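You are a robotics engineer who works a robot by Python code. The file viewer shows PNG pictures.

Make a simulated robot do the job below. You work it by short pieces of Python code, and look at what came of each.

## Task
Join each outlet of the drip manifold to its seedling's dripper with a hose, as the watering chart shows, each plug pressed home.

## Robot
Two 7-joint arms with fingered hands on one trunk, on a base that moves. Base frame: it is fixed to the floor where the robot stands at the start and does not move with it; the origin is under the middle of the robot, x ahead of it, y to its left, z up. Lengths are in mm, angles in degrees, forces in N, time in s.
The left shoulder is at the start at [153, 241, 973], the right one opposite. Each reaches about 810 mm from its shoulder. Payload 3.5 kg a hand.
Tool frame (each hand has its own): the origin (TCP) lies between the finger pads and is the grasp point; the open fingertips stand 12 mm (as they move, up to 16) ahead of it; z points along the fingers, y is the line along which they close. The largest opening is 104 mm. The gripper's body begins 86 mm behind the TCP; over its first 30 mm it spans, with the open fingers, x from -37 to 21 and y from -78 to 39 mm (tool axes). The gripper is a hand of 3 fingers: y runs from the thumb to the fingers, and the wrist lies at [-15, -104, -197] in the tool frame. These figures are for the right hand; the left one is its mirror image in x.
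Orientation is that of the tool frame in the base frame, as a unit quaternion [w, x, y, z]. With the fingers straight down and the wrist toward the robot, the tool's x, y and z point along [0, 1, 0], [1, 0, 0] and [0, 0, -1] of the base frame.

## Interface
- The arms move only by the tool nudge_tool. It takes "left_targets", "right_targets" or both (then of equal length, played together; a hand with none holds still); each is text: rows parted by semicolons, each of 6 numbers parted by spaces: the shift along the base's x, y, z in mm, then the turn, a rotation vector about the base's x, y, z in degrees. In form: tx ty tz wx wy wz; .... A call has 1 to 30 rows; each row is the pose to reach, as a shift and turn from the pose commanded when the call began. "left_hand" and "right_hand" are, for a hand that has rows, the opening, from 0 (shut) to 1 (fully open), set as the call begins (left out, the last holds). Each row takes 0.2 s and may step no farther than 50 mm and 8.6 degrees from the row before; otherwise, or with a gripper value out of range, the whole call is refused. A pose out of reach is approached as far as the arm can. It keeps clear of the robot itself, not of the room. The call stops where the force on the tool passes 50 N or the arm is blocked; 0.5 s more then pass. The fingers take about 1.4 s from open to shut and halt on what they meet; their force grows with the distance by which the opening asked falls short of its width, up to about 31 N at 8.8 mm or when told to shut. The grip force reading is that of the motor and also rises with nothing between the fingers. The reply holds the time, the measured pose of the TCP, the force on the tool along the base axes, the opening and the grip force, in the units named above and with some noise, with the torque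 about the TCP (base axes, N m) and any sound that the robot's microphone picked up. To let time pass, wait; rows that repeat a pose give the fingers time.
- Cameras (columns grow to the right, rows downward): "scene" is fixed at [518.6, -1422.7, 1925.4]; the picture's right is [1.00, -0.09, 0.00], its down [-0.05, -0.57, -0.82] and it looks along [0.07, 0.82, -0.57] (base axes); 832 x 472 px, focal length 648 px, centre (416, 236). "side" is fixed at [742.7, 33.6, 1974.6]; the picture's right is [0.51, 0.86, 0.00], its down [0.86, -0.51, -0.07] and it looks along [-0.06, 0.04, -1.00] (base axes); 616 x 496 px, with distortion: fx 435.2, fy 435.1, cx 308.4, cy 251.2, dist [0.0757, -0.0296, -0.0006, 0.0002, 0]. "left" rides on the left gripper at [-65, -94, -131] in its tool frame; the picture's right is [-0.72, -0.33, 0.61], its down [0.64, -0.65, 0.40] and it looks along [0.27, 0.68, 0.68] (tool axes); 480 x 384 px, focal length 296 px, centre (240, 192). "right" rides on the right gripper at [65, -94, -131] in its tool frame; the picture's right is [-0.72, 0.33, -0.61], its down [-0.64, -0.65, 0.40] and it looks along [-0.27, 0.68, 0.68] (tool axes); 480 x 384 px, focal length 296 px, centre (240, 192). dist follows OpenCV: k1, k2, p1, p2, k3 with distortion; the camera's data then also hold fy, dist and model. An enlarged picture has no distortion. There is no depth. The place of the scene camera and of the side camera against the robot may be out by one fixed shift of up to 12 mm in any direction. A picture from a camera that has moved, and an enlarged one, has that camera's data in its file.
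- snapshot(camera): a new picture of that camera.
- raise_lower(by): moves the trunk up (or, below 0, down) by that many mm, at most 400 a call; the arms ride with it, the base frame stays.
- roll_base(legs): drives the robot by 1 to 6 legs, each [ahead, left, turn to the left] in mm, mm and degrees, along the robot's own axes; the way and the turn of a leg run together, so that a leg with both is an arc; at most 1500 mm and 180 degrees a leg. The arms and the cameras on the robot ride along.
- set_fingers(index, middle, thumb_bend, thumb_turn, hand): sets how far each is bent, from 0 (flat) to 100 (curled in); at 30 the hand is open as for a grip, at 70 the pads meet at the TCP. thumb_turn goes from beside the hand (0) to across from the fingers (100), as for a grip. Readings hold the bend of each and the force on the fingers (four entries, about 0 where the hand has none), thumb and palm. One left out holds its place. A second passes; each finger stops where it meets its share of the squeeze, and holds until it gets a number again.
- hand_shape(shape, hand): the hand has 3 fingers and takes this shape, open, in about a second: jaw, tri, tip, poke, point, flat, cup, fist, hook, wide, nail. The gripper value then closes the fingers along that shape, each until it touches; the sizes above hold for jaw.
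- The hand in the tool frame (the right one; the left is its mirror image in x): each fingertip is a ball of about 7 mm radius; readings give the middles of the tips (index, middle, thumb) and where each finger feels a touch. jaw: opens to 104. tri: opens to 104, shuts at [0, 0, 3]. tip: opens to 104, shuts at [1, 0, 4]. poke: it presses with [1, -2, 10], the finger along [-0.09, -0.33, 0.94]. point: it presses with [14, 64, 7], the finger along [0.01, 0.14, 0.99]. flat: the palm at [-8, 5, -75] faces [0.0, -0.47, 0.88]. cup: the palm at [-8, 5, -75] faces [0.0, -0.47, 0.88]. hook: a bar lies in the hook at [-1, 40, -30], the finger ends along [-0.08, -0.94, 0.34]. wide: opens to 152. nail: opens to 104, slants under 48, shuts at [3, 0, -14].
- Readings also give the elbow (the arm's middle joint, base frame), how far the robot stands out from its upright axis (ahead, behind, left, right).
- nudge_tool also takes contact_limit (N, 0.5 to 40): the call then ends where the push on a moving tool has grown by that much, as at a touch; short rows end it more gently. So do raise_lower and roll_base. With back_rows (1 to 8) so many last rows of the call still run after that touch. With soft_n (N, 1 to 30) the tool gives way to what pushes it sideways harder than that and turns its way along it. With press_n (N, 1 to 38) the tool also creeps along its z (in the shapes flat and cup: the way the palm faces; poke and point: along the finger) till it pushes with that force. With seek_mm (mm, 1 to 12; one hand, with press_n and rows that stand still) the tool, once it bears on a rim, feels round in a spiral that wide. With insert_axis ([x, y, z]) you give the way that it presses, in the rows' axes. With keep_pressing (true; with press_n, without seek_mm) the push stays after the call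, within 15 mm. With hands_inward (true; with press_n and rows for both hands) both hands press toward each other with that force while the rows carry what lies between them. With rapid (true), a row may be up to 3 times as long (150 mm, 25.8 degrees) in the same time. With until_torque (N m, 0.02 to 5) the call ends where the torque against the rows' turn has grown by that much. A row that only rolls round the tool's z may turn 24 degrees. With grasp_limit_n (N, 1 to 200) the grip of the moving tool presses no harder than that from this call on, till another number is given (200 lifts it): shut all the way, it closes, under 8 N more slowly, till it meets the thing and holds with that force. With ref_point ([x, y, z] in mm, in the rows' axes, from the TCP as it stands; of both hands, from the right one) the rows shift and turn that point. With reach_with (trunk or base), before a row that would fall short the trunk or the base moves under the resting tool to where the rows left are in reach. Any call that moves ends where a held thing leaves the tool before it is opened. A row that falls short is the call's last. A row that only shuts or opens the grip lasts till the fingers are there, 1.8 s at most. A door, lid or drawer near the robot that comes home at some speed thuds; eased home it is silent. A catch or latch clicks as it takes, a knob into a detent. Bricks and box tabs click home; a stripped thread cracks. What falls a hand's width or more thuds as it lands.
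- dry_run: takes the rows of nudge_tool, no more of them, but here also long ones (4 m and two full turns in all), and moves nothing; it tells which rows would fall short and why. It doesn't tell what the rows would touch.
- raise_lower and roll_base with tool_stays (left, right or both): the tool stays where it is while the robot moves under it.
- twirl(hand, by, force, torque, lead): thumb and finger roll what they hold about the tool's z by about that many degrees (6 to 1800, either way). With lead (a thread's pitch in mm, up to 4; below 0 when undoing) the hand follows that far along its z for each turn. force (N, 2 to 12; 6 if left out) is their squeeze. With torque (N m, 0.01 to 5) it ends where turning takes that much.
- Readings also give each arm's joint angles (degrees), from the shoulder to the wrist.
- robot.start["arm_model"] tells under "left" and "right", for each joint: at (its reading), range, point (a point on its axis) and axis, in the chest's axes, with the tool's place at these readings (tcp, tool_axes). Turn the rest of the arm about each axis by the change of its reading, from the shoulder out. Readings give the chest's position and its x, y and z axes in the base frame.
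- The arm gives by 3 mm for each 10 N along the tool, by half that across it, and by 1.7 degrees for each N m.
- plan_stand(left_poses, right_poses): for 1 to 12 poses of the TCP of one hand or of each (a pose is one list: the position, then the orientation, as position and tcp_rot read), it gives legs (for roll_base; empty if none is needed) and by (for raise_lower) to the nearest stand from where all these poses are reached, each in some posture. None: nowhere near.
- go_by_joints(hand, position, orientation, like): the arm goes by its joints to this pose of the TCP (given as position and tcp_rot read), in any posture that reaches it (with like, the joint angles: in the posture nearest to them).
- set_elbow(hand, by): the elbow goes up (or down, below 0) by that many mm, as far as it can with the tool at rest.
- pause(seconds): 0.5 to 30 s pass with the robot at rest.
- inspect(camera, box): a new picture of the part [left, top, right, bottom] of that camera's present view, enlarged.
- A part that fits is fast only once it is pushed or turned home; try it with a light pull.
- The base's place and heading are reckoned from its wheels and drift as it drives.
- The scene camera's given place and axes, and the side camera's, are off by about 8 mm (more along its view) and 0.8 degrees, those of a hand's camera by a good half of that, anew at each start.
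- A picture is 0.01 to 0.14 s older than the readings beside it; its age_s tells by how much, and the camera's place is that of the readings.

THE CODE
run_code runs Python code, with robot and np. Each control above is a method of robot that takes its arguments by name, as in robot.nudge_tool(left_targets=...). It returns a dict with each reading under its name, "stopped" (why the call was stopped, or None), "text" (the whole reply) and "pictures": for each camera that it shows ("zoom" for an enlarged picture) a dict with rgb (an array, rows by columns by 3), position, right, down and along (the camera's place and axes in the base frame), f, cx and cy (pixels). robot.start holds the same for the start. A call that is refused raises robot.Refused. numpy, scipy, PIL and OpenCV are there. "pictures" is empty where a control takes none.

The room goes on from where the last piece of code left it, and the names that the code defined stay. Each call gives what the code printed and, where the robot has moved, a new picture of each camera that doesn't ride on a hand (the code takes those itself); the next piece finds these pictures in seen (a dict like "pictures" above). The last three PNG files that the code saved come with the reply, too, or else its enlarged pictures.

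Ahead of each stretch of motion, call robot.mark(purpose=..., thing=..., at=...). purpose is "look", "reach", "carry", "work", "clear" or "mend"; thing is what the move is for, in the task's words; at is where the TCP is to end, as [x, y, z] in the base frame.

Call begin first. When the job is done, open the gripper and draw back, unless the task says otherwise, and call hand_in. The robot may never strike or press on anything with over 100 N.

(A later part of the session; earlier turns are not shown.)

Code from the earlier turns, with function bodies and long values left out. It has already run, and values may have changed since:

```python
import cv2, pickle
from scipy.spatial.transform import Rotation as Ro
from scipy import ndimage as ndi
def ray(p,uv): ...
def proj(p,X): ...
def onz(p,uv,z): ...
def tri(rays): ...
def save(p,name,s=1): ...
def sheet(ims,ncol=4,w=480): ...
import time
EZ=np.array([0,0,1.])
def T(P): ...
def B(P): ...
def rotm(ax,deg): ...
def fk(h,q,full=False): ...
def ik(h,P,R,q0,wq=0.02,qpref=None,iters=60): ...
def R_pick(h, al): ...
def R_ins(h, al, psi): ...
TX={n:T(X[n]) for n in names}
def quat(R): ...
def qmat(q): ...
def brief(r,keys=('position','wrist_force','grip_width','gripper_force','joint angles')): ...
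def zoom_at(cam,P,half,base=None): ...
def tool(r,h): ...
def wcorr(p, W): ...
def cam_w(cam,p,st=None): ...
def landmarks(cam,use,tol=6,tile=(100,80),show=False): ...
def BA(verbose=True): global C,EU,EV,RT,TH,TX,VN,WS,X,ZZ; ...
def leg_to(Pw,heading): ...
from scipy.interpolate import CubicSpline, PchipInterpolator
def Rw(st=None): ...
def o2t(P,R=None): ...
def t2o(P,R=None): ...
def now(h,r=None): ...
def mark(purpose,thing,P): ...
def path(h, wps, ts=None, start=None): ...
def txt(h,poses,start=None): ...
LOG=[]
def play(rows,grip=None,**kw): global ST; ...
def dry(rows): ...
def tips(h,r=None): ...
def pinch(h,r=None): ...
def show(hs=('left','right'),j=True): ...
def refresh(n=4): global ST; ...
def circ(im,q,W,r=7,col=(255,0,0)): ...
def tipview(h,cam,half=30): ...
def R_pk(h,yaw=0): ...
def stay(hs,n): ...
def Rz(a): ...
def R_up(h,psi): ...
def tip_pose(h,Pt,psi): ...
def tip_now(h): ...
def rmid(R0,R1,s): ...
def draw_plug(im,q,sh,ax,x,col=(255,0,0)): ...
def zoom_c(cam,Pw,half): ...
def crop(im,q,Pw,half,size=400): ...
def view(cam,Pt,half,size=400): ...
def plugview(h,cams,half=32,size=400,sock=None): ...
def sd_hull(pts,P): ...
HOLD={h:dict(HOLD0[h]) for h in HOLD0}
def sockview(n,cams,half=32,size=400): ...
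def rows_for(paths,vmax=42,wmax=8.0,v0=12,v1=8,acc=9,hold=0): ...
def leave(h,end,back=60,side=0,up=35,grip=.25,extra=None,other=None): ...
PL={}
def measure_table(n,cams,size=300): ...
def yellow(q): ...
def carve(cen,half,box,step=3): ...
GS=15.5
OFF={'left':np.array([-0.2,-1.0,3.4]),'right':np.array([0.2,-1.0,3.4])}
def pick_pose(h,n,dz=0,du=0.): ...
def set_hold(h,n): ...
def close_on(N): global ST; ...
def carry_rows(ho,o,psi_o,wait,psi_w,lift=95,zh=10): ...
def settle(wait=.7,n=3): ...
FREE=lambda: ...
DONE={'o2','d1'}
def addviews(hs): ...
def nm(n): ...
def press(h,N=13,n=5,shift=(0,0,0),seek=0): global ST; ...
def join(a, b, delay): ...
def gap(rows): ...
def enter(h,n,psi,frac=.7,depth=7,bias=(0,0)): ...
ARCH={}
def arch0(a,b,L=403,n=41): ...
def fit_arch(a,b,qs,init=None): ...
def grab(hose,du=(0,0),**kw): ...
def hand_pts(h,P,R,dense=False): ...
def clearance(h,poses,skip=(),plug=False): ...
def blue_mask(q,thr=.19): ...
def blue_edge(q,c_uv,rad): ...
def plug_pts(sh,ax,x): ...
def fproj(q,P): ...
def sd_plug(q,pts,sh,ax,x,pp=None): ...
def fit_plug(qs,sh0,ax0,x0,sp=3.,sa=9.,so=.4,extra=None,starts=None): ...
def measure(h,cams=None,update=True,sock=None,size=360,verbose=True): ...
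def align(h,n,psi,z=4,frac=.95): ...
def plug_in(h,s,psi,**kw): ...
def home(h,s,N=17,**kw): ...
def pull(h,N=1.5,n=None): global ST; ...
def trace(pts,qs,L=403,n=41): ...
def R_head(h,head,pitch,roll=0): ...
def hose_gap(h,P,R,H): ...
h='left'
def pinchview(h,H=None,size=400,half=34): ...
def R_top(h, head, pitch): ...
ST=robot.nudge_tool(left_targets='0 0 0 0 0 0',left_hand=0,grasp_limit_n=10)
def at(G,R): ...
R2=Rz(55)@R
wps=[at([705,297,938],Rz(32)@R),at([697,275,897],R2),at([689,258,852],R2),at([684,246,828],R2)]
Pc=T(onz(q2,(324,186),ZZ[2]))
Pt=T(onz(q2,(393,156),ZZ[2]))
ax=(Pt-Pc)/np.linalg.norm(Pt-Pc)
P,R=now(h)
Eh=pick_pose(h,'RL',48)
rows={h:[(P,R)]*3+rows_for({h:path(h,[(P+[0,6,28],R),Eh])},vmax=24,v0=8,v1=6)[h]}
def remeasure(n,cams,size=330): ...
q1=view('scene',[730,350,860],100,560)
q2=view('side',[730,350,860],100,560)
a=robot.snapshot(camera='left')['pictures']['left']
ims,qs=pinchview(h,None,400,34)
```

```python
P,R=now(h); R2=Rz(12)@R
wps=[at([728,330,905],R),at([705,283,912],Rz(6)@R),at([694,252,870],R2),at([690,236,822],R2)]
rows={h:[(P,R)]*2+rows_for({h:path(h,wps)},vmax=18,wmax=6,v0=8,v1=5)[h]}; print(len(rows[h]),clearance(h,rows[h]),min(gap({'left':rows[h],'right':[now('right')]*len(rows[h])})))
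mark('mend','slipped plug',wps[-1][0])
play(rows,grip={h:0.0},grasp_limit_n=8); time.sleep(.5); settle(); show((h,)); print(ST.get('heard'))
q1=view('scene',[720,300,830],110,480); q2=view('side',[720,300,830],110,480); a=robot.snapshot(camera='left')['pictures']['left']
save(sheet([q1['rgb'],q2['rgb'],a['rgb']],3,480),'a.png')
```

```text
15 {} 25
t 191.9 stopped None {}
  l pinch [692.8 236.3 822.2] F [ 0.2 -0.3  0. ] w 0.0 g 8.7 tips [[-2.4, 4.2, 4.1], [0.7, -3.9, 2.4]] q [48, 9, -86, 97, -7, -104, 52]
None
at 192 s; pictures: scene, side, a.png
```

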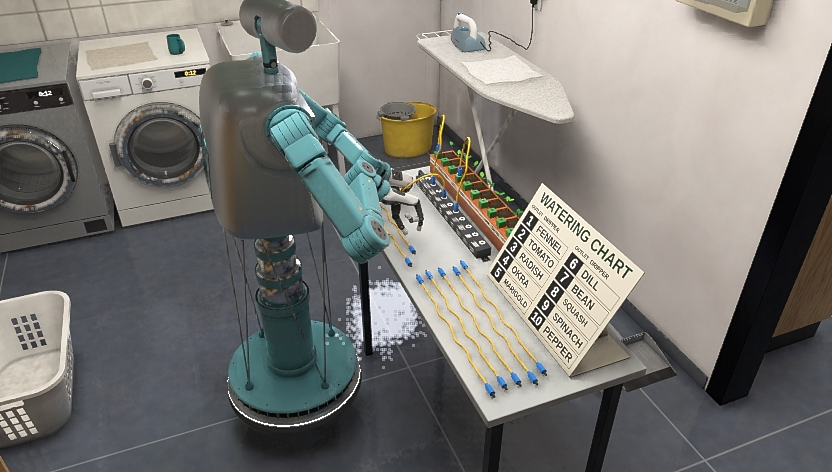

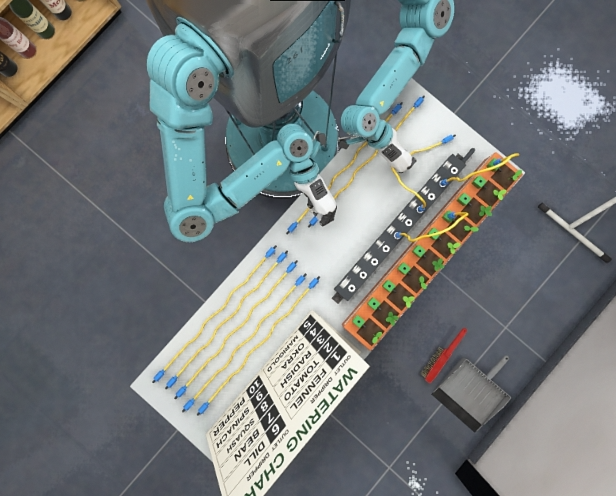

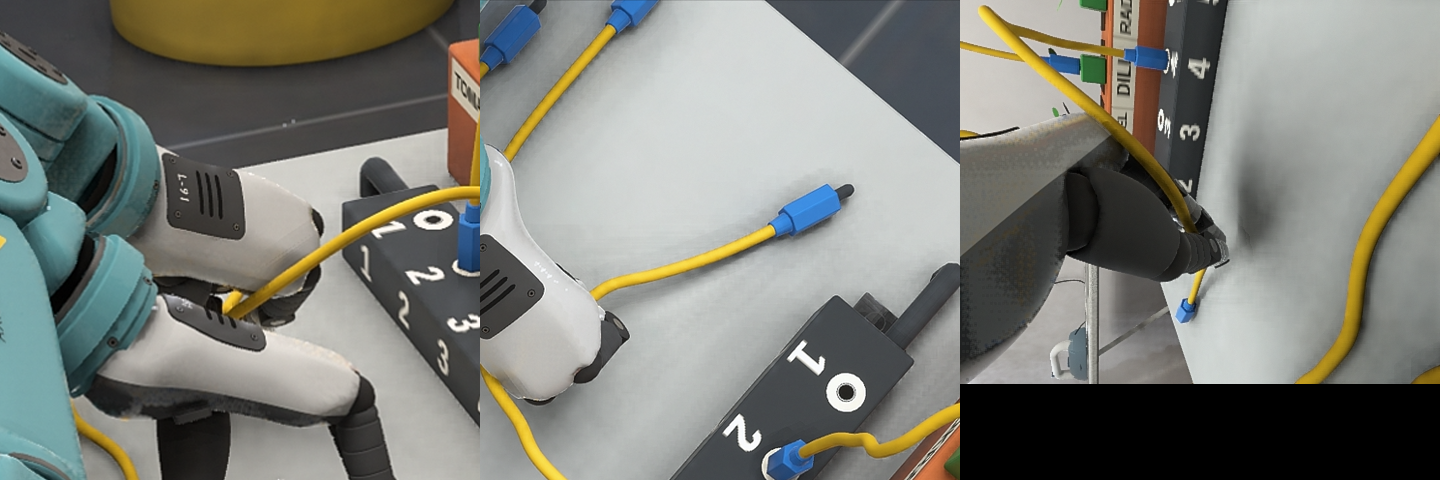

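```python
mark('mend','slipped plug',now(h)[0])
ST=robot.nudge_tool(left_targets='0 0 0 0 0 0',left_hand=.9,grasp_limit_n=200); time.sleep(1); settle(); show((h,))
q1=view('scene',[700,270,830],110,480); q2=view('side',[700,270,830],130,480); a=robot.snapshot(camera='left')['pictures']['left']
save(sheet([q1['rgb'],q2['rgb'],a['rgb']],3,480),'a.png')
```

```text
t 193.0 stopped None {}
  l pinch [690.5 238.2 823. ] F [-0.2  0.5  0.6] w 93.1 g 0.1 tips [[0.1, 51.6, 3.8], [0.7, -53.7, 3.1]] q [48, 9, -85, 96, -7, -104, 52]
at 193 s; pictures: scene, side, a.png
```

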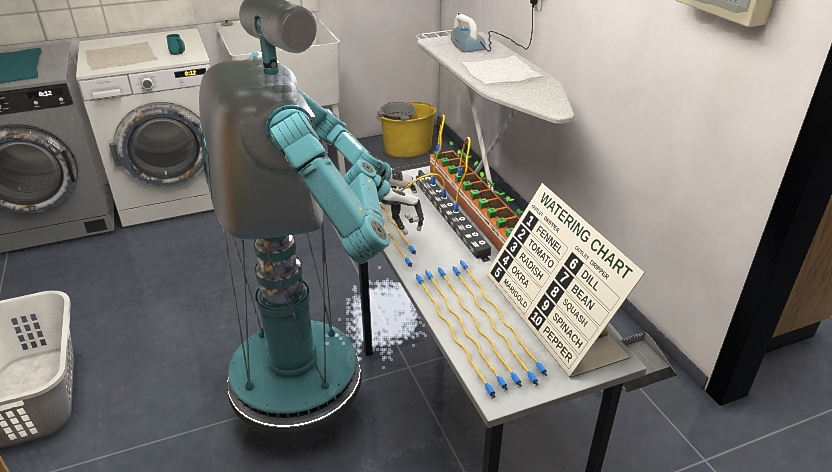

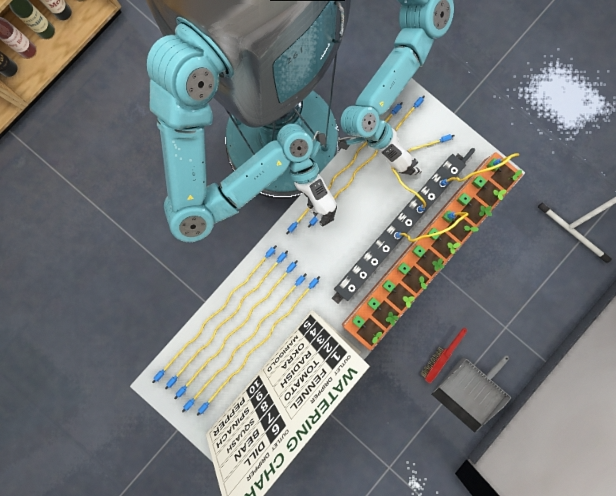

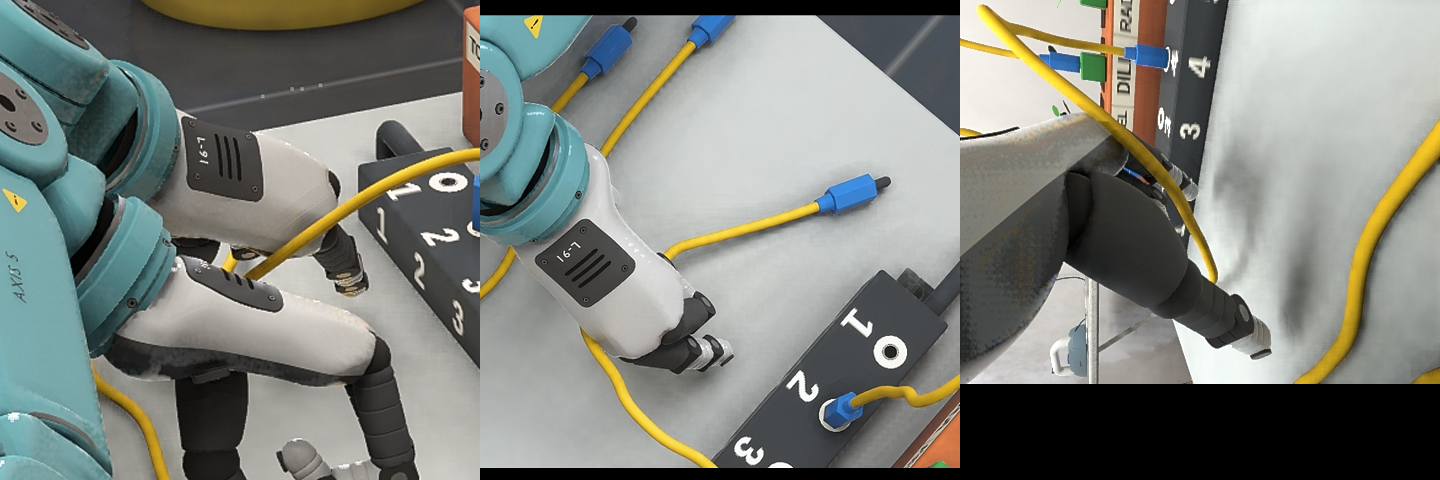

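```python
Pc=T(onz(q2,(337,207),808.6)); Pt=T(onz(q2,(410,181),808.6)); ax=(Pt-Pc)/np.linalg.norm(Pt-Pc); PL['RL']=((Pc+Pt)/2+10.5*ax,ax)
ims=remeasure('RL',['side','scene'])
P,R=now(h); Eh=pick_pose(h,'RL',30)
rows=rows_for({h:path(h,[(P+[4,25,28],R),Eh])},vmax=26,v0=10,v1=6); print(clearance(h,rows[h]))
mark('mend','slipped plug',Eh[0])
play(rows,grip={h:.42}); settle(); show((h,))
ims+=remeasure('RL',[h,'scene']); save(sheet(ims,4,300),'a.png')
```

```text
cost 13 rivals []
RL views 1 shift [-0.4  0.5  0.4] sh [743.1 357.1 808.8] axis [0.47, 0.88, -0.01] roll 31 sd [0.4 0.6 0.9 1.7 0.4 0.9]
{}
t 194.7 stopped None {}
  l pinch [736.6 341.2 837.6] F [ 0.3 -0.1  0.2] w 42.2 g 0.1 tips [[-0.2, 29.4, 4.5], [-0.2, -29.4, 2.8]] q [52, 35, -84, 111, -1, -82, 42]
  cost 37 rivals []
RL views 2 shift [-2.5  6.6  1.5] sh [743.7 361.3 808.8] axis [0.7, 0.71, -0.12] roll 51 sd [0.4 0.7 0.4 0.5 0.4 1. ]
at 195 s; pictures: scene, side, a.png
```

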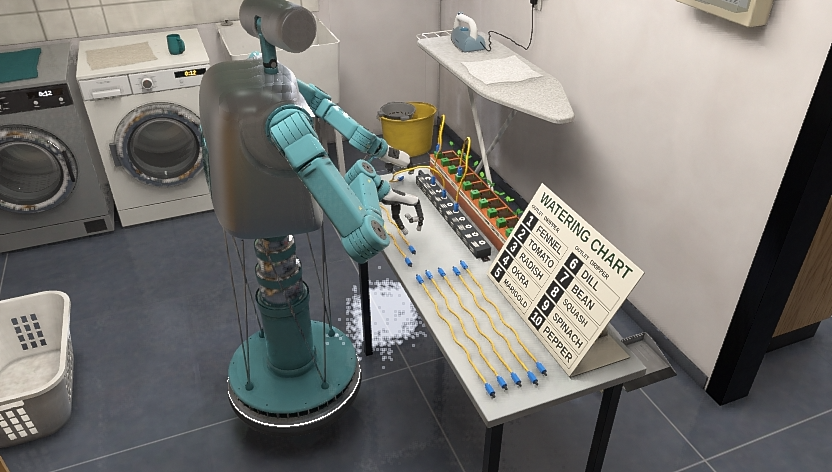

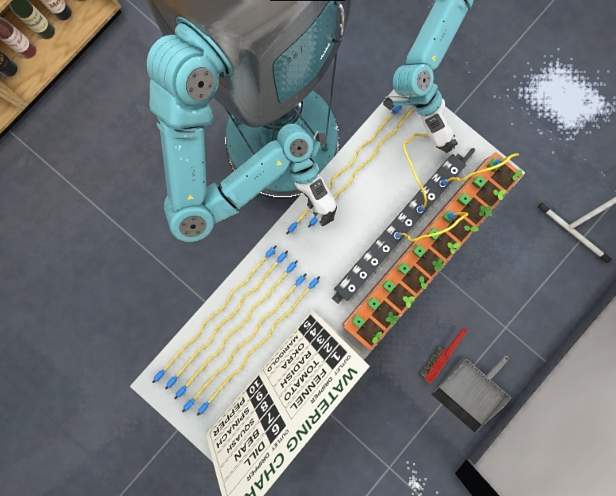

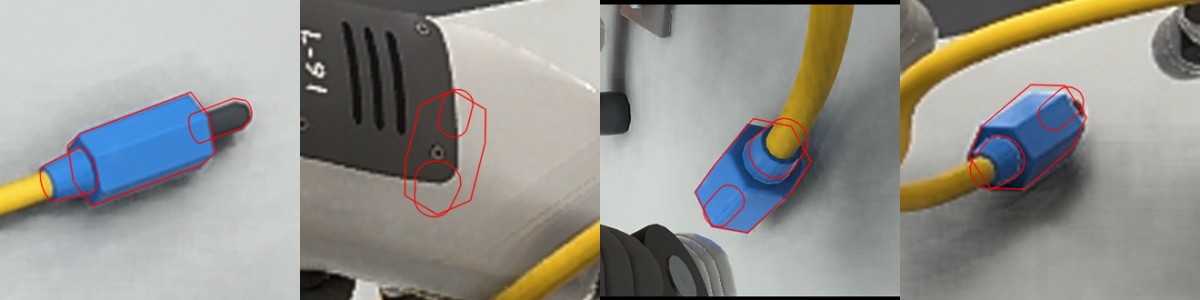

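```python
sh,ax=PL['RL']; head=np.degrees(np.arctan2(ax[1],ax[0])); R1=R_top(h,head,60); G=sh-GS*ax; print(G); G[2]=808.6
P1=G-R1@OFF[h]; P,R=now(h)
rows=rows_for({h:path(h,[(P1+[0,0,15],R1),(P1,R1)])},vmax=20,wmax=6,v0=8,v1=2,acc=4); print(clearance(h,rows[h]))
mark('mend','slipped plug',P1)
play(rows,grip={h:.27}); settle(); show((h,)); print(pinch(h)-G,ST.get('left_touch'))
ims=remeasure('RL',[h,'scene']); ims+=pinchview(h,None,330,30)[0][:2]; save(sheet(ims,4,300),'a.png')
sh,ax=PL['RL']; g=pinch(h); d=(sh-g)@ax; print('from shoulder',d,'off axis',g-(sh-d*ax))
```

```text
[732.9 350.3 810.7]
{'table': (1, 'index', 6)}
t 196.4 stopped None {}
  l pinch [735.2 350.3 810.1] F [0.2 0.5 2.5] w 29.2 g 0.0 tips [[-0.1, 20.9, 3.4], [0.4, -21.2, 3.4]] q [53, 45, -86, 111, 3, -56, 35]
[ 2.2 -0.   1.5] [None, None, [-3.8, -24.9, 11.9]]
  cost 39 rivals [(23, 2.9)]
RL views 2 shift [0.4 0.7 0.2] sh [744.1 361.9 808.6] axis [0.69, 0.71, -0.15] roll -6 sd [0.4 0.4 0.3 0.3 0.4 1.5]
from shoulder 14.602437035992033 off axis [ 1.2 -1.3 -0.6]
at 196 s; pictures: scene, side, a.png
```

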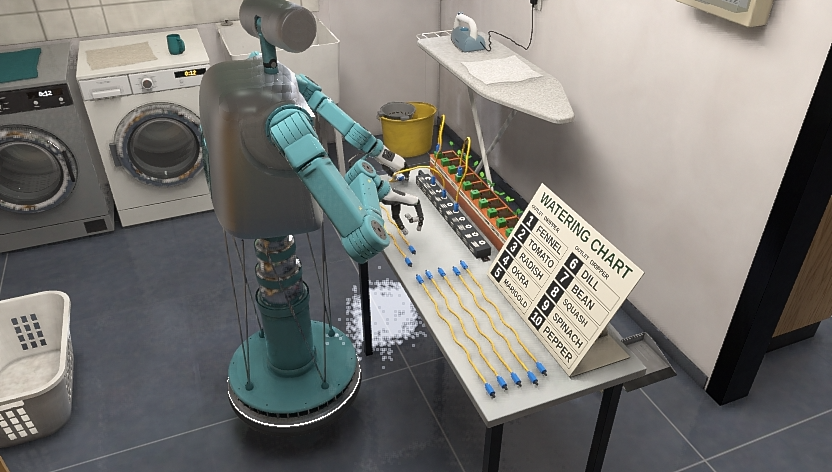

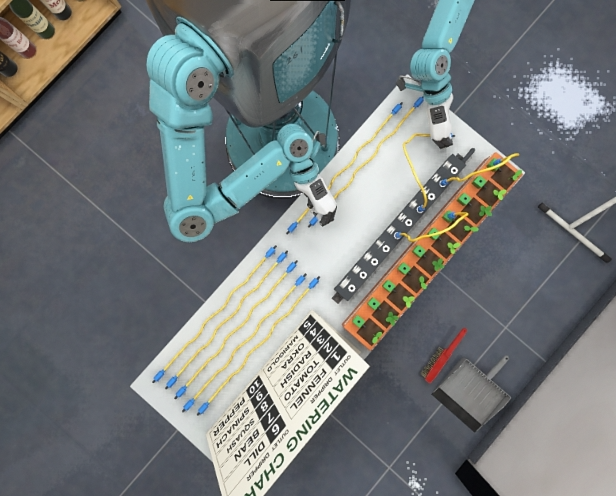

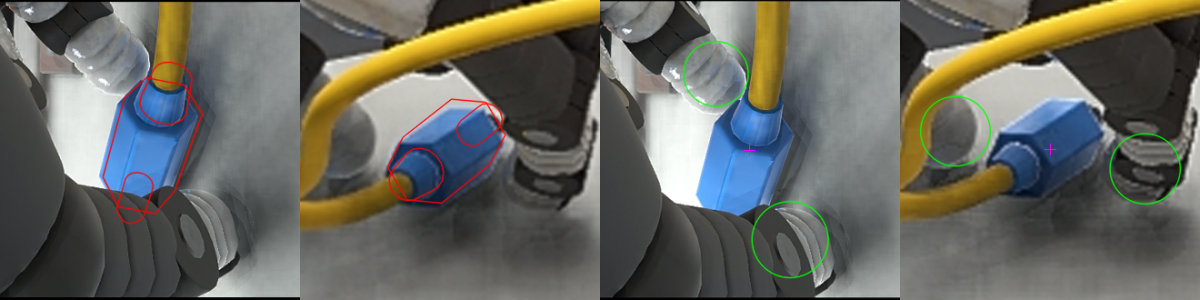

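```python
ST=robot.nudge_tool(left_targets='0 0 0 0 0 0',left_hand=0); settle(.4); show((h,),False); set_hold(h,'RL')
HOLD[h]['x']/=np.linalg.norm(HOLD[h]['x'])
def depth(h):
    t=tips(h); G=(t[0]+t[2])/2; tc=ST.get(h+'_touch')
    if tc and tc[0] is not None and tc[2] is not None: G=(G+(np.array(tc[0])+np.array(tc[2]))/2-[0,0,.7])/2
    v=HOLD[h]['sh']-G; a=HOLD[h]['ax']; f=np.array([0,0,1.])-a*a[2]; f/=np.linalg.norm(f); print(h,'grip: from shoulder',round(v@a,1),'plug ahead of tips',round(v@f,1),'w',ST[h+'_grip_width'])
P,R=now(h); E=tip_pose(h,[765,318,912],22)
rows=rows_for({h:path(h,[(P+[0,0,30],R),(P+[-5,0,95],rmid(R,E[1],.35)),E])},vmax=32,wmax=7,v0=8,v1=6); print(len(rows[h]),clearance(h,rows[h],plug=True))
if 4<ST['left_grip_width']<14:
    mark('mend','slipped plug, back toward the OKRA dripper',E[0])
    play(rows); settle(); show((h,)); ims=measure(h,size=330); depth(h); save(sheet(ims,3,330),'a.png')
    q1=view('scene',[800,250,950],150,480); q2=view('side',[800,250,950],150,480); a=robot.snapshot(camera='left')['pictures']['left']
    save(sheet([q1['rgb'],q2['rgb'],a['rgb']],3,480),'b.png')
```

```text
t 198.1 stopped None {}
  l pinch [732.  352.6 809.1] F [ 0.4 -0.2  0.2] w 9.5 g 14.4 tips [[-1.3, 9.4, 3.6], [0.8, -15.0, 2.8]]
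left grip from shoulder 14.5 off axis [-1.6  1.3 -1.4] w 9.5 forces [13.9, 0.1, 0.0, 0.0, 13.0, 0.0]
22 {}
t 203.0 stopped None {}
  l pinch [766.2 316.7 937.6] F [ 0.1  0.1 -0.1] w 12.1 g 14.6 tips [[-3.2, 9.3, 4.2], [-0.3, -15.4, 2.2]] q [26, 20, -51, 118, -31, -96, 131]
  cost 50 rivals [(3, 4.1), (3, 4.1)]
left views 3 shift [-3.5 -0.5  1.1] sd [0.3 0.5 0.5 0.5 1.3 1.3] offs [-0.2 -0.3  0.4  0.1 -0.2 -0.1] tip [763.8 317.  911.7] axis deg [ 4.6 -0.1]
left grip: from shoulder 15.2 plug ahead of tips -3.9 w 12.1
at 203 s; pictures: scene, side, a.png, b.png
```

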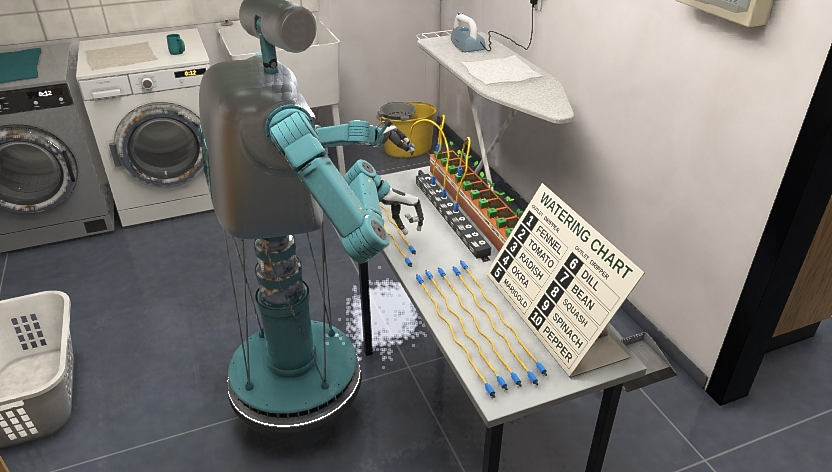

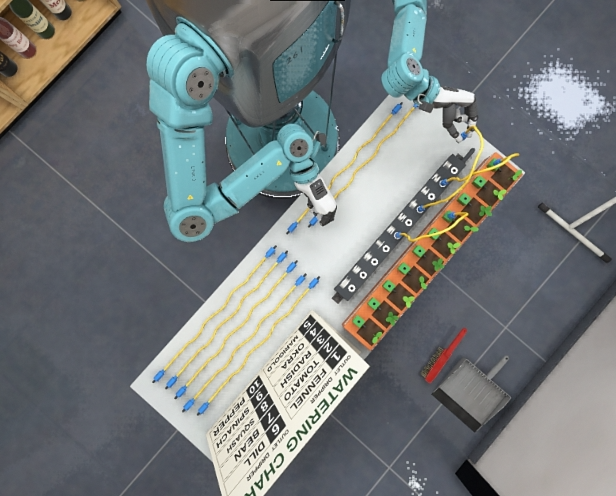

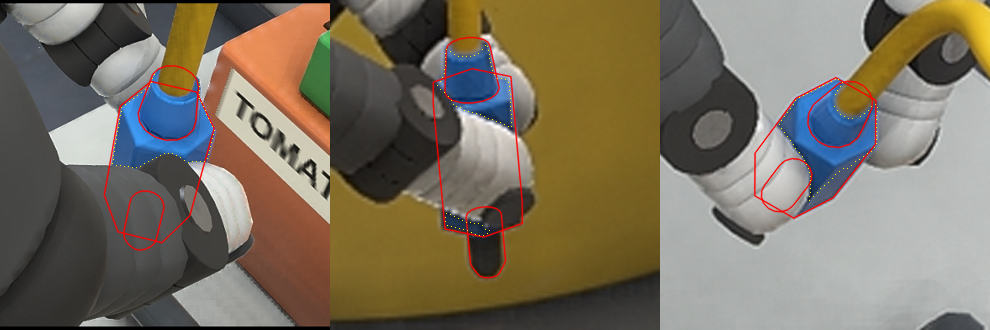

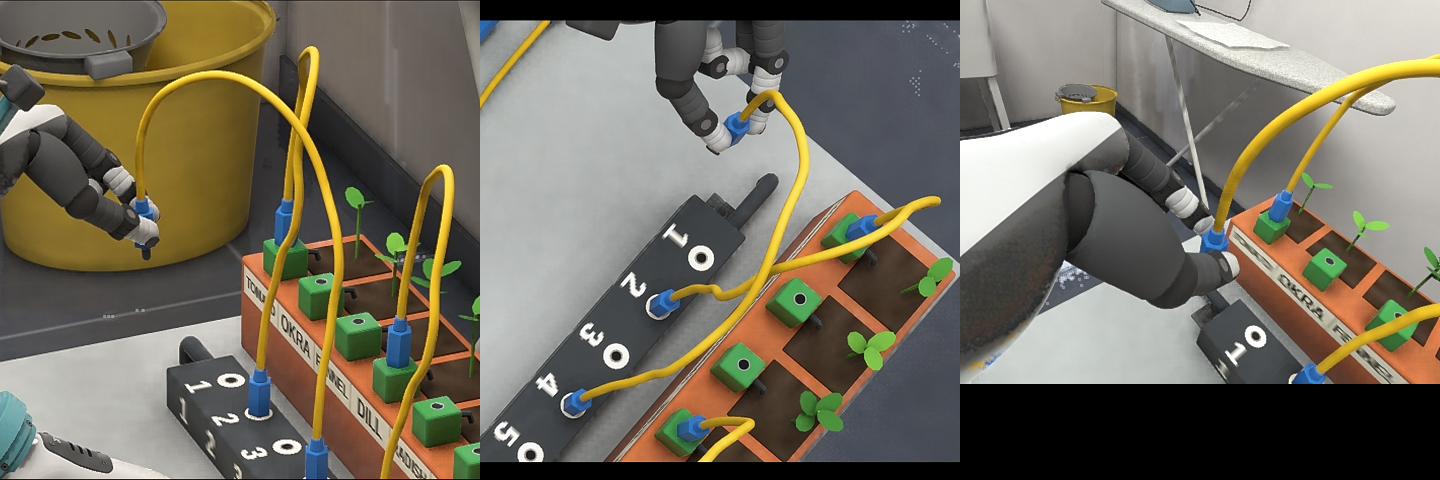

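```python
rows=rows_for({h:path(h,[tip_pose(h,[805,298,925],19),tip_pose(h,[848,285,918],17),tip_pose(h,TX['d2']+[0,0,7],17)])},vmax=16,wmax=4,v0=6,v1=3,acc=4); print(len(rows[h]),clearance(h,rows[h],plug=True))
mark('carry','plug into the OKRA dripper',rows[h][-1][0])
play(rows); settle(1.2); show((h,)); ims=measure(h,sock='d2',size=330); depth(h); save(sheet(ims,3,330),'a.png')
q1=view('scene',[840,240,960],140,480); q2=view('side',[840,240,960],140,480); a=robot.snapshot(camera='left')['pictures']['left']
save(sheet([q1['rgb'],q2['rgb'],a['rgb']],3,480),'b.png')
```

```text
10 {}
t 205.4 stopped None {}
  l pinch [876.1 279.6 928.2] F [ 0.7 -0.3 -0.1] w 12.1 g 14.0 tips [[-3.2, 9.3, 4.2], [-2.4, -15.0, 1.3]] q [42, 5, -48, 85, -25, -90, 132]
  cost 44 rivals []
left views 3 shift [-1.1 -0.4  0.5] sd [0.3 0.6 0.6 0.6 1.7 1.2] offs [-0.9 -0.1  0.6 -0.1 -0.1  0.4] tip [-0.2 -1.5  9.5] axis deg [ 0.  -2.2]
left grip: from shoulder 14.8 plug ahead of tips -5.2 w 12.1
at 205 s; pictures: scene, side, a.png, b.png
```

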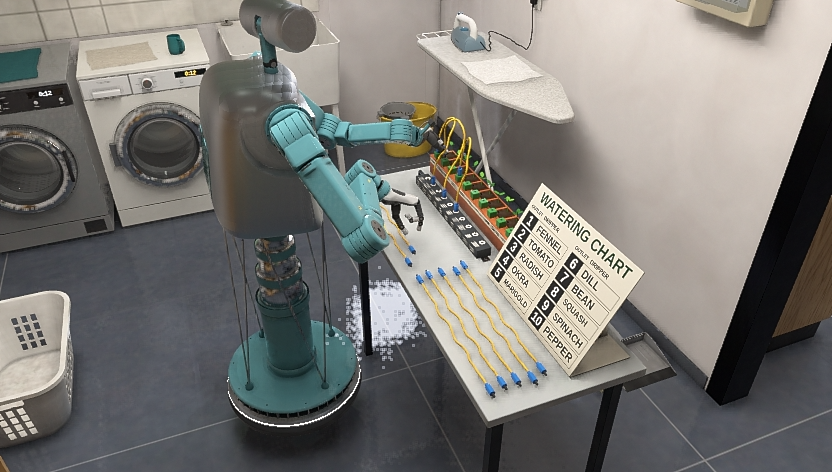

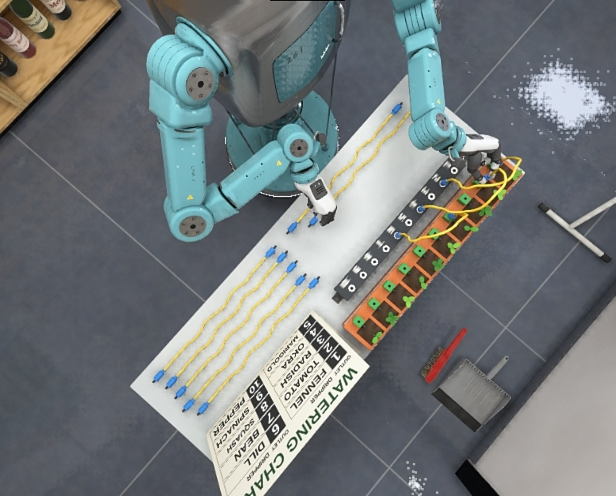

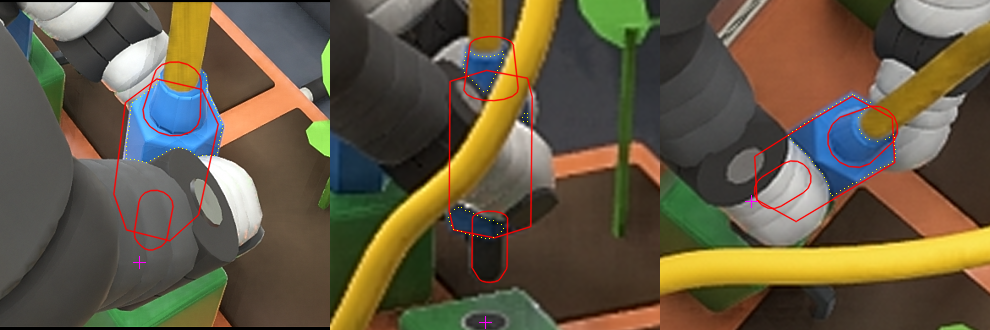

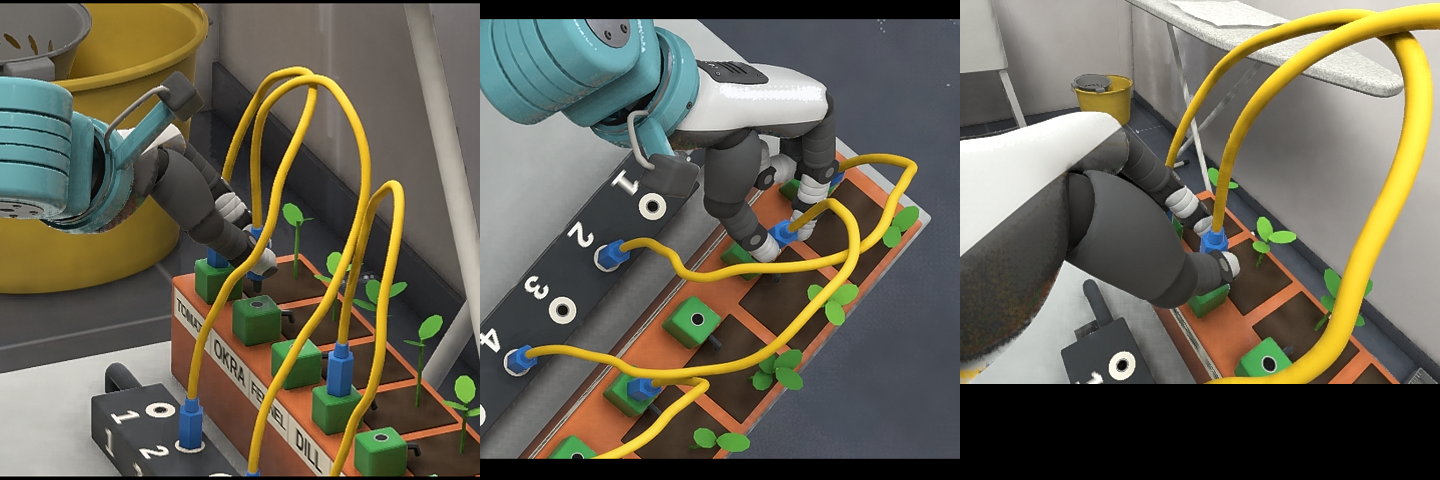

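```python
def home(h,s,N=17,**kw):
    press(h,N,**kw); print('tip',tip_now(h)-TX[s],'F',T(ST[h+'_wrist_force']))
    if 'snap' not in str(ST.get('heard')): print('NO SNAP'); return False
    mark('work',f'light pull on the plug in {nm(s)}',now(h)[0]+[0,0,3])
    ok=pull(h,1.2,4)
    if not ST.get('heard'): DONE.add(s)
    return ok
ok=plug_in('left','d2',17); print(ok)
save(sheet(sockview('d2',[h,'scene','side'],size=300),3,300),'a.png')
```

```text
t 206.9 stopped None {}
  l pinch [875.3 279.9 913. ] F [0.7 1.3 4.1] w 11.7 g 31.0 tips [[-2.3, 8.9, 3.8], [-2.6, -13.8, 1.6]]
tip [-0.7 -1.1 -5.6] None
press: None 208.2 heard None
tip [ 0.1 -0.8 -7.1] F [ 1.4  2.  15.1]
NO SNAP
False
at 208 s; pictures: scene, side, a.png
```

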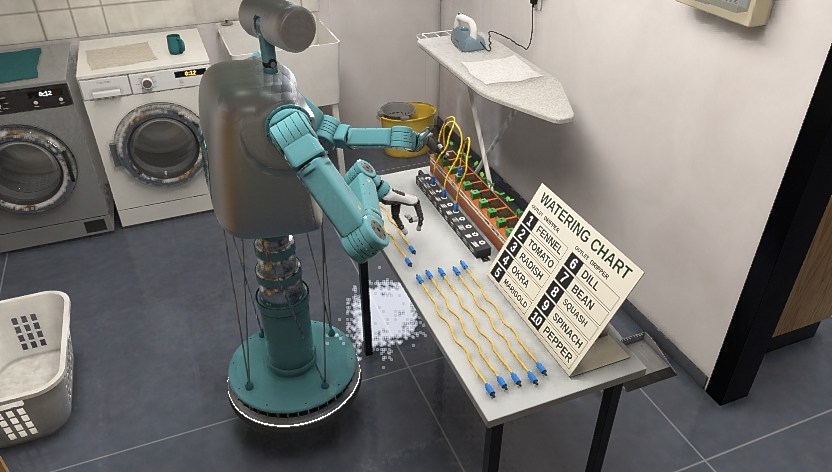

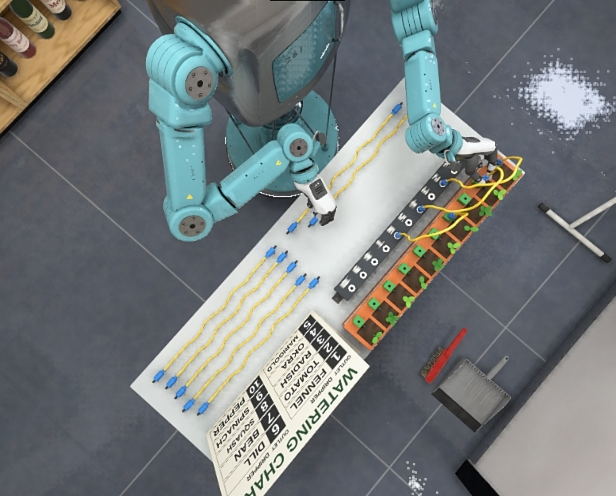

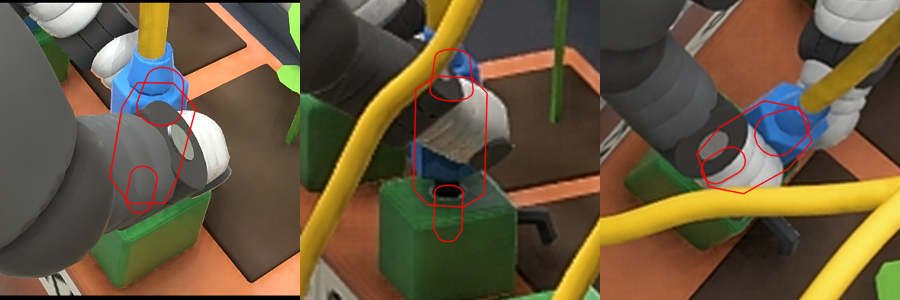

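```python
settle(.3); ims=measure(h,sock='d2',size=440); depth(h); save(sheet(ims,3,440),'a.png'); print(ST['left_touch'],ST['left_finger forces'],T(ST['left_ft_torque'])*100,clearance(h,[now(h)]*3))
```

```text
cost 56 rivals [(18, 1.4), (18, 1.4)]
left views 3 shift [0.5 0.6 1.4] sd [0.3 0.5 0.5 0.4 1.2 1.2] offs [ 0.1  0.   0.3 -0.  -0.2 -0.3] tip [ 0.  -0.6 -5.6] axis deg [ 1.  -6.2]
left grip: from shoulder 14.2 plug ahead of tips -4.6 w 9.9
[[-0.6, 6.6, 2.0], None, [-3.6, -8.1, 0.8]] [29.0, 0.0, 0.0, 0.0, 28.3, 0.0] [ 1.7 -4.7 -1. ] {'plug d1': (15, 'middle', 2), 'hose o2': (14, 'cam', 2)}
at 208 s; pictures: a.png
```

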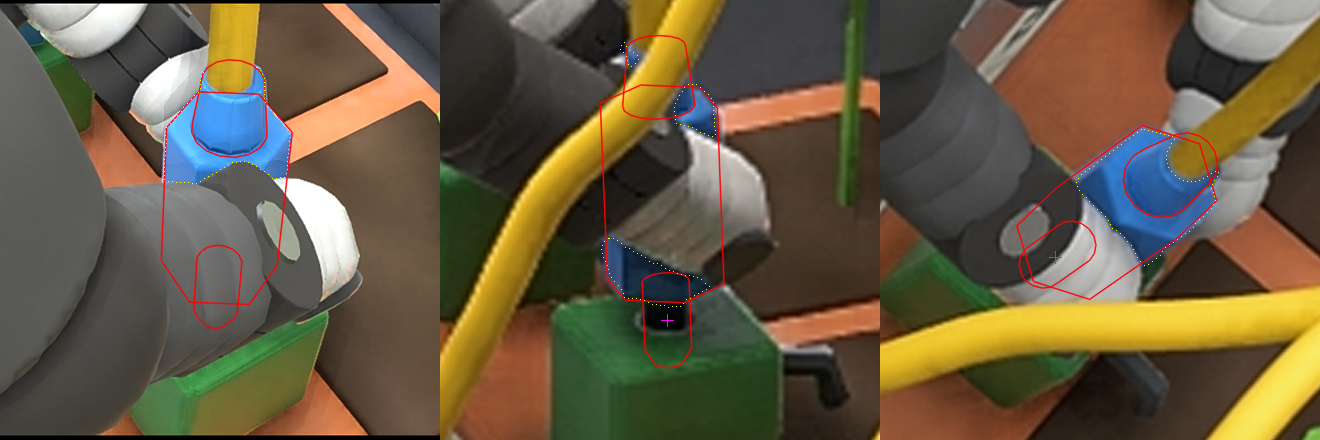

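```python
def press_straight(h,s,N=16,gain=1.0,n=5):
    global ST
    P,R=now(h); a=R@HOLD[h]['ax']; k=np.cross(a,[0,0,-1.]); rv=k/np.linalg.norm(k)*np.arctan2(np.linalg.norm(k),-a[2])*gain; c=TX[s]-[0,0,3]
    poses=[]
    for f in [.5]+[1.]*(n-1):
        D=Ro.from_rotvec(rv*f).as_matrix(); poses.append((c+D@(P-c),D@R))
    mark('work',f'press plug into {nm(s)}',poses[-1][0]-[0,0,5])
    ST=robot.nudge_tool(**{h+'_targets':txt(h,poses)},press_n=N,insert_axis=[0,0,-1]); LOG.append(ST['text'])
    print('press:',ST['stopped'],'heard',ST.get('heard'),'tip',tip_now(h)-TX[s],'F',T(ST[h+'_wrist_force']))
    if 'snap' not in str(ST.get('heard')): print('NO SNAP'); return False
    mark('work',f'light pull on the plug in {nm(s)}',now(h)[0]+[0,0,3])
    ok=pull(h,1.2,4)
    if not ST.get('heard'): DONE.add(s)
    return ok
ok=press_straight(h,'d2',gain=1.1); print(ok)
save(sheet(sockview('d2',[h,'scene','side'],size=300),3,300),'a.png')
```

```text
press: None heard snap tip [ -0.6  -1.8 -10.7] F [ 1.4  0.8 15. ]
pull: moved [ 0.6 -2.8  2.3] F [ 3.2 -3.4 -4.7] None None
True
at 211 s; pictures: scene, side, a.png
```

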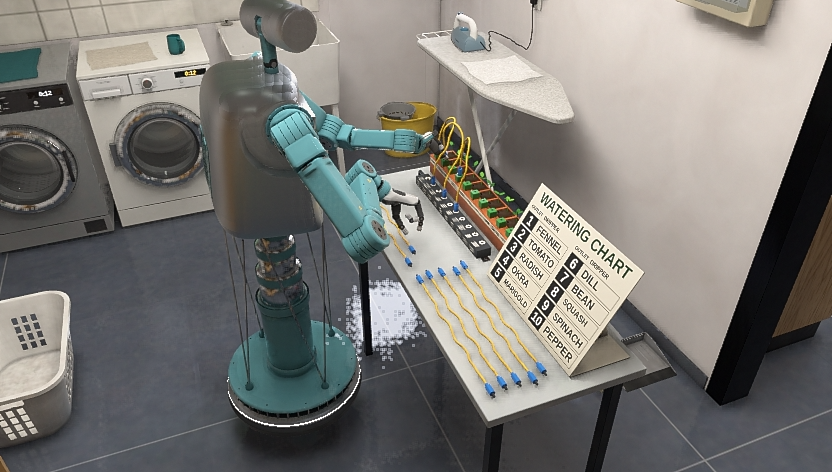

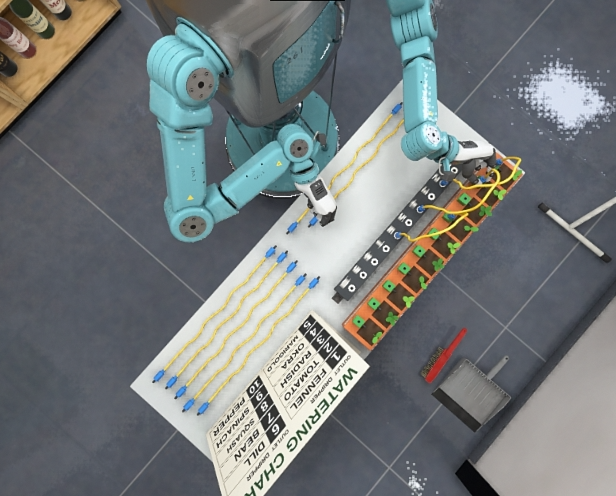

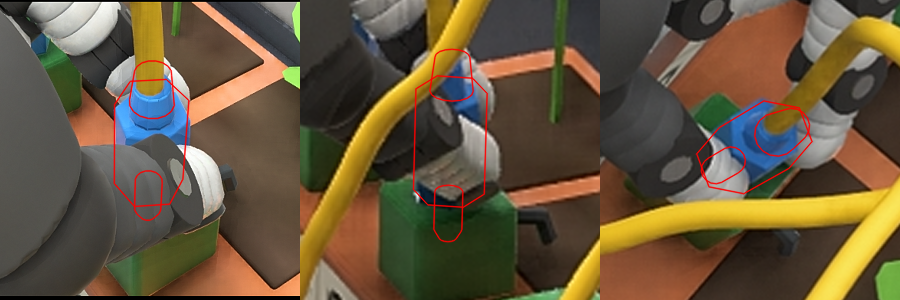

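```python
settle(.3); P,R=now(h); Eh=pick_pose('left','A2L',38)
rows=leave(h,Eh,back=70,side=0,up=14,extra=[(np.array([745,335,915.]),rmid(R,Eh[1],.2))]); rows[h]=[rows[h][0]]+rows[h]; print(len(rows[h]))
mark('clear','plug in the OKRA dripper',Eh[0])
play(rows,grip={h:.27}); settle(); show(); print(ST.get('heard'),now(h)[0]-Eh[0])
ims=measure_table('A2L',['left','side'])+measure_table('A2R',['right','side','scene'])
save(sheet(ims+sockview('d2',['scene','side'],size=300)+sockview('d1',['side'],size=300),4,250),'a.png')
q1=view('scene',[840,200,950],170,560); q2=view('side',[840,200,950],170,560); save(sheet([q1['rgb'],q2['rgb']],2,560),'b.png')
```

```text
21
t 217.5 stopped None {}
  l pinch [617.1 372.8 848.3] F [-0.   0.2  0. ] w 26.6 g 0.0 tips [[0.2, 20.6, 3.4], [0.7, -21.7, 2.3]] q [27, 28, -68, 124, -22, -115, 44]
  r pinch [619.1 -51.3 871.1] F [-0.2  0.1 -0.5] w 25.6 g 0.1 tips [[0.1, 18.5, 4.0], [-0.6, -20.6, 2.6]] q [31, 44, -69, 136, -12, -108, 72]
None [-0.1  2.3  0.5]
  cost 31 rivals []
A2L views 1 shift [-2.8 -3.2  1.2] axis [0.1 0.1] roll 15 sd [0.4 0.7 0.4 0.7 0.8 3.4] offs [0.8 0. ]
  cost 163 rivals []
A2R views 3 shift [-0.5  1.2 -1. ] axis [-0.7  1.4] roll -17 sd [0.2 0.3 0.3 0.4 0.3 1. ] offs [ 0.4 -0.5 -0.4 -1.1 -1.4 -0.8]
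at 218 s; pictures: scene, side, a.png, b.png
```

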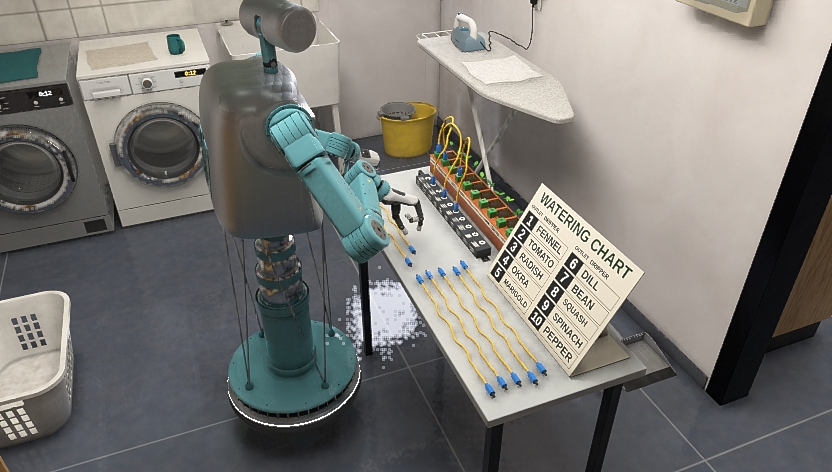

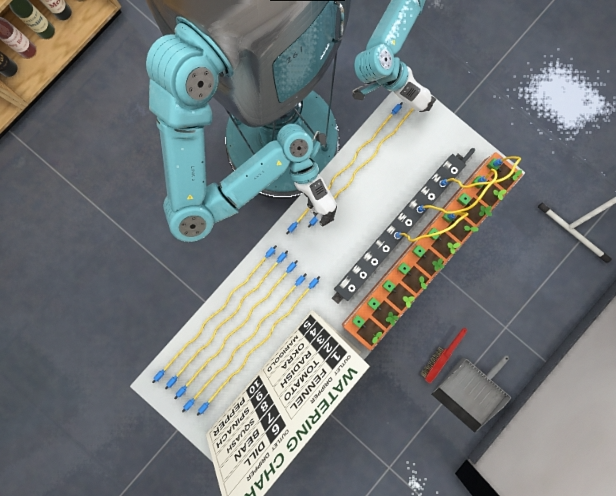

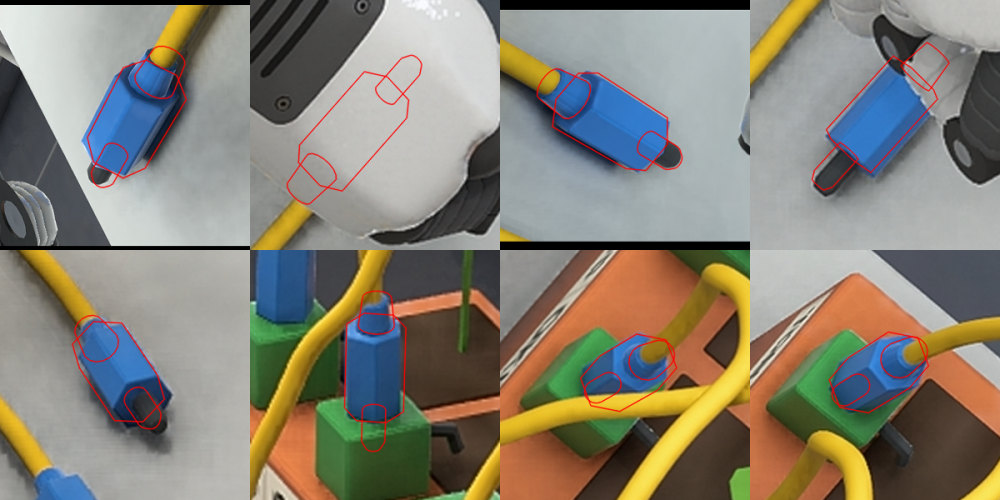

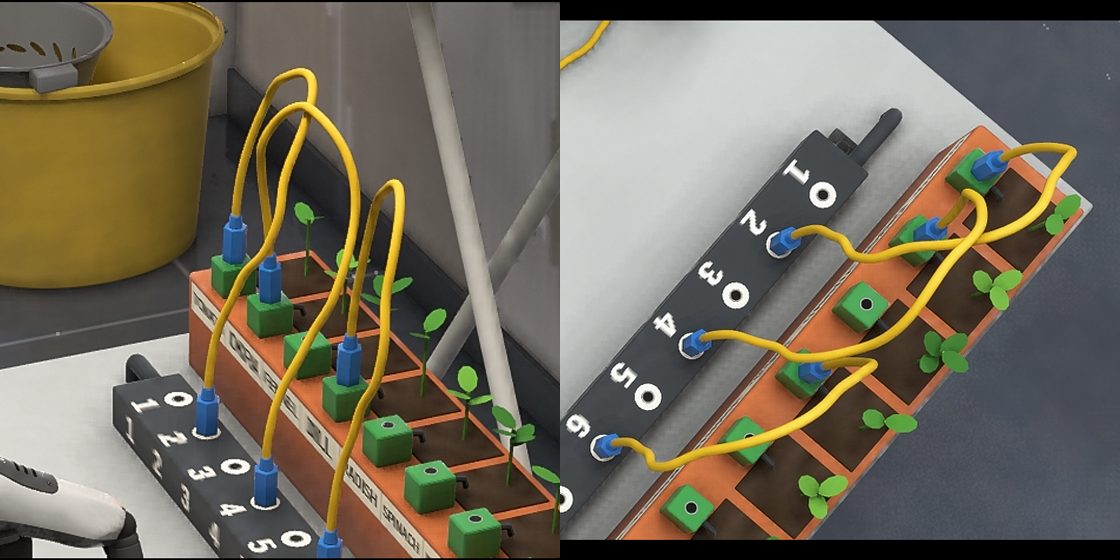

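```python
def tri_curve(q1,q2,c1,c2,a,b):
    # match two hand-traced image polylines (monotone) and triangulate
    def rs(c,n=70):
        c=np.array(c,float); d=np.r_[0,np.cumsum(np.linalg.norm(np.diff(c,axis=0),axis=1))]; return PchipInterpolator(d,c)(np.linspace(0,d[-1],n))
    A,Bc=rs(c1),rs(c2); r1=[ray(q1,p) for p in A]; r2=[ray(q2,p) for p in Bc]
    d1=np.array([r[1] for r in r1]); d2=np.array([r[1] for r in r2]); nn=np.cross(d1[:,None],d2[None]); Cst=np.abs(nn@(r1[0][0]-r2[0][0]))/np.linalg.norm(nn,axis=2)
    n=len(A); D=np.full((n,n),1e9); D[0,0]=Cst[0,0]
    for i in range(n):
        for j in range(n):
            if i or j: D[i,j]=Cst[i,j]+min(D[i-1,j]+1 if i else 1e9,D[i,j-1]+1 if j else 1e9,D[i-1,j-1] if i and j else 1e9)
    i=j=n-1; pts=[]
    while i or j:
        pts.append(T(tri([r1[i],r2[j]])[0])); o=[(D[i-1,j-1] if i and j else 1e9,-1,-1),(D[i-1,j]+1 if i else 1e9,-1,0),(D[i,j-1]+1 if j else 1e9,0,-1)]; _,di,dj=min(o); i+=di; j+=dj
    pts=ndi.gaussian_filter1d(np.array(pts[::-1]),2.5,axis=0,mode='nearest')[4:-4:4]; pts=np.vstack([TX[a]+[0,0,32],pts,TX[b]+[0,0,32]])
    ARCH[a]=trace(pts,[q1,q2]); return ARCH[a]
A=tri_curve(q1,q2,[(208,392),(215,330),(235,280),(270,250),(280,190),(303,130),(313,92),(298,73),(268,92),(245,145),(235,218)],[(230,234),(260,229),(285,241),(305,258),(370,245),(420,242),(475,222),(498,185),(514,151),(480,149),(440,158)],'o2','d1')
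print(np.round(A[::4]).astype(int).tolist())
A=tri_curve(q1,q2,[(267,460),(278,385),(310,335),(342,280),(354,210),(343,145),(305,106),(270,125),(261,165),(270,258)],[(142,339),(185,338),(230,354),(270,357),(330,328),(385,268),(420,222),(415,195),(400,205),(380,223)],'o4','d2')
print(np.round(A[::4]).astype(int).tolist())
ims=[]
for q in (q1,q2):
    im=q['rgb'].copy()
    for k,A in ARCH.items():
        for uv in proj(q,B(A)): cv2.circle(im,(int(uv[0]),int(uv[1])),1,(255,0,0),-1)
    ims.append(im)
save(sheet(ims,2,450),'a.png')
HN={'left':dict(sh=np.array([11.5,-1.8,11.5]),ax=np.array([.819,-.02,.573]),x=np.array([0,1.,0])),'right':dict(sh=np.array([-11.5,-1.,11.5]),ax=np.array([-.819,-.02,.573]),x=np.array([0,1.,0]))}
HOLD={k:dict(v) for k,v in HN.items()}
for psi in (15,25,35,45): print(psi,clearance('right',[tip_pose('right',TX['d3']+[0,0,z],psi) for z in (8,0,-12)],plug=True))
for psi in (15,30): print(psi,clearance('left',[tip_pose('left',TX['o1']+[0,0,z],psi) for z in (8,0,-12)],plug=True))
```

```text
[[809, 237, 862], [812, 231, 902], [822, 222, 940], [838, 210, 974], [846, 210, 1012], [867, 229, 1038], [886, 261, 1038], [882, 298, 1033], [877, 321, 1001], [868, 324, 962], [870, 338, 925]]
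[[809, 145, 862], [810, 139, 901], [832, 145, 934], [853, 145, 968], [866, 154, 1005], [870, 176, 1038], [867, 212, 1050], [863, 249, 1035], [857, 269, 1002], [864, 281, 964], [870, 280, 925]]
15 {'hose o2': (-3, 'middle', 0), 'drippers': (-8, 'held', 2)}
25 {'hose o2': (-1, 'thumb', 2), 'drippers': (-8, 'held', 2), 'plug d4': (13, 'middle', 2)}
35 {'plug d4': (6, 'middle', 2), 'hose o2': (-10, 'thumb', 2), 'hose o6': (11, 'middle', 1), 'hose o4': (6, 'middle', 2), 'drippers': (-8, 'held', 2)}
45 {'plug d4': (0, 'middle', 2), 'hose o2': (-10, 'thumb', 0), 'hose o6': (5, 'middle', 2), 'hose o4': (-5, 'middle', 2), 'drippers': (-8, 'held', 2)}
15 {'manifold': (-8, 'held', 2)}
30 {'manifold': (-8, 'held', 2)}
at 218 s; pictures: a.png
```

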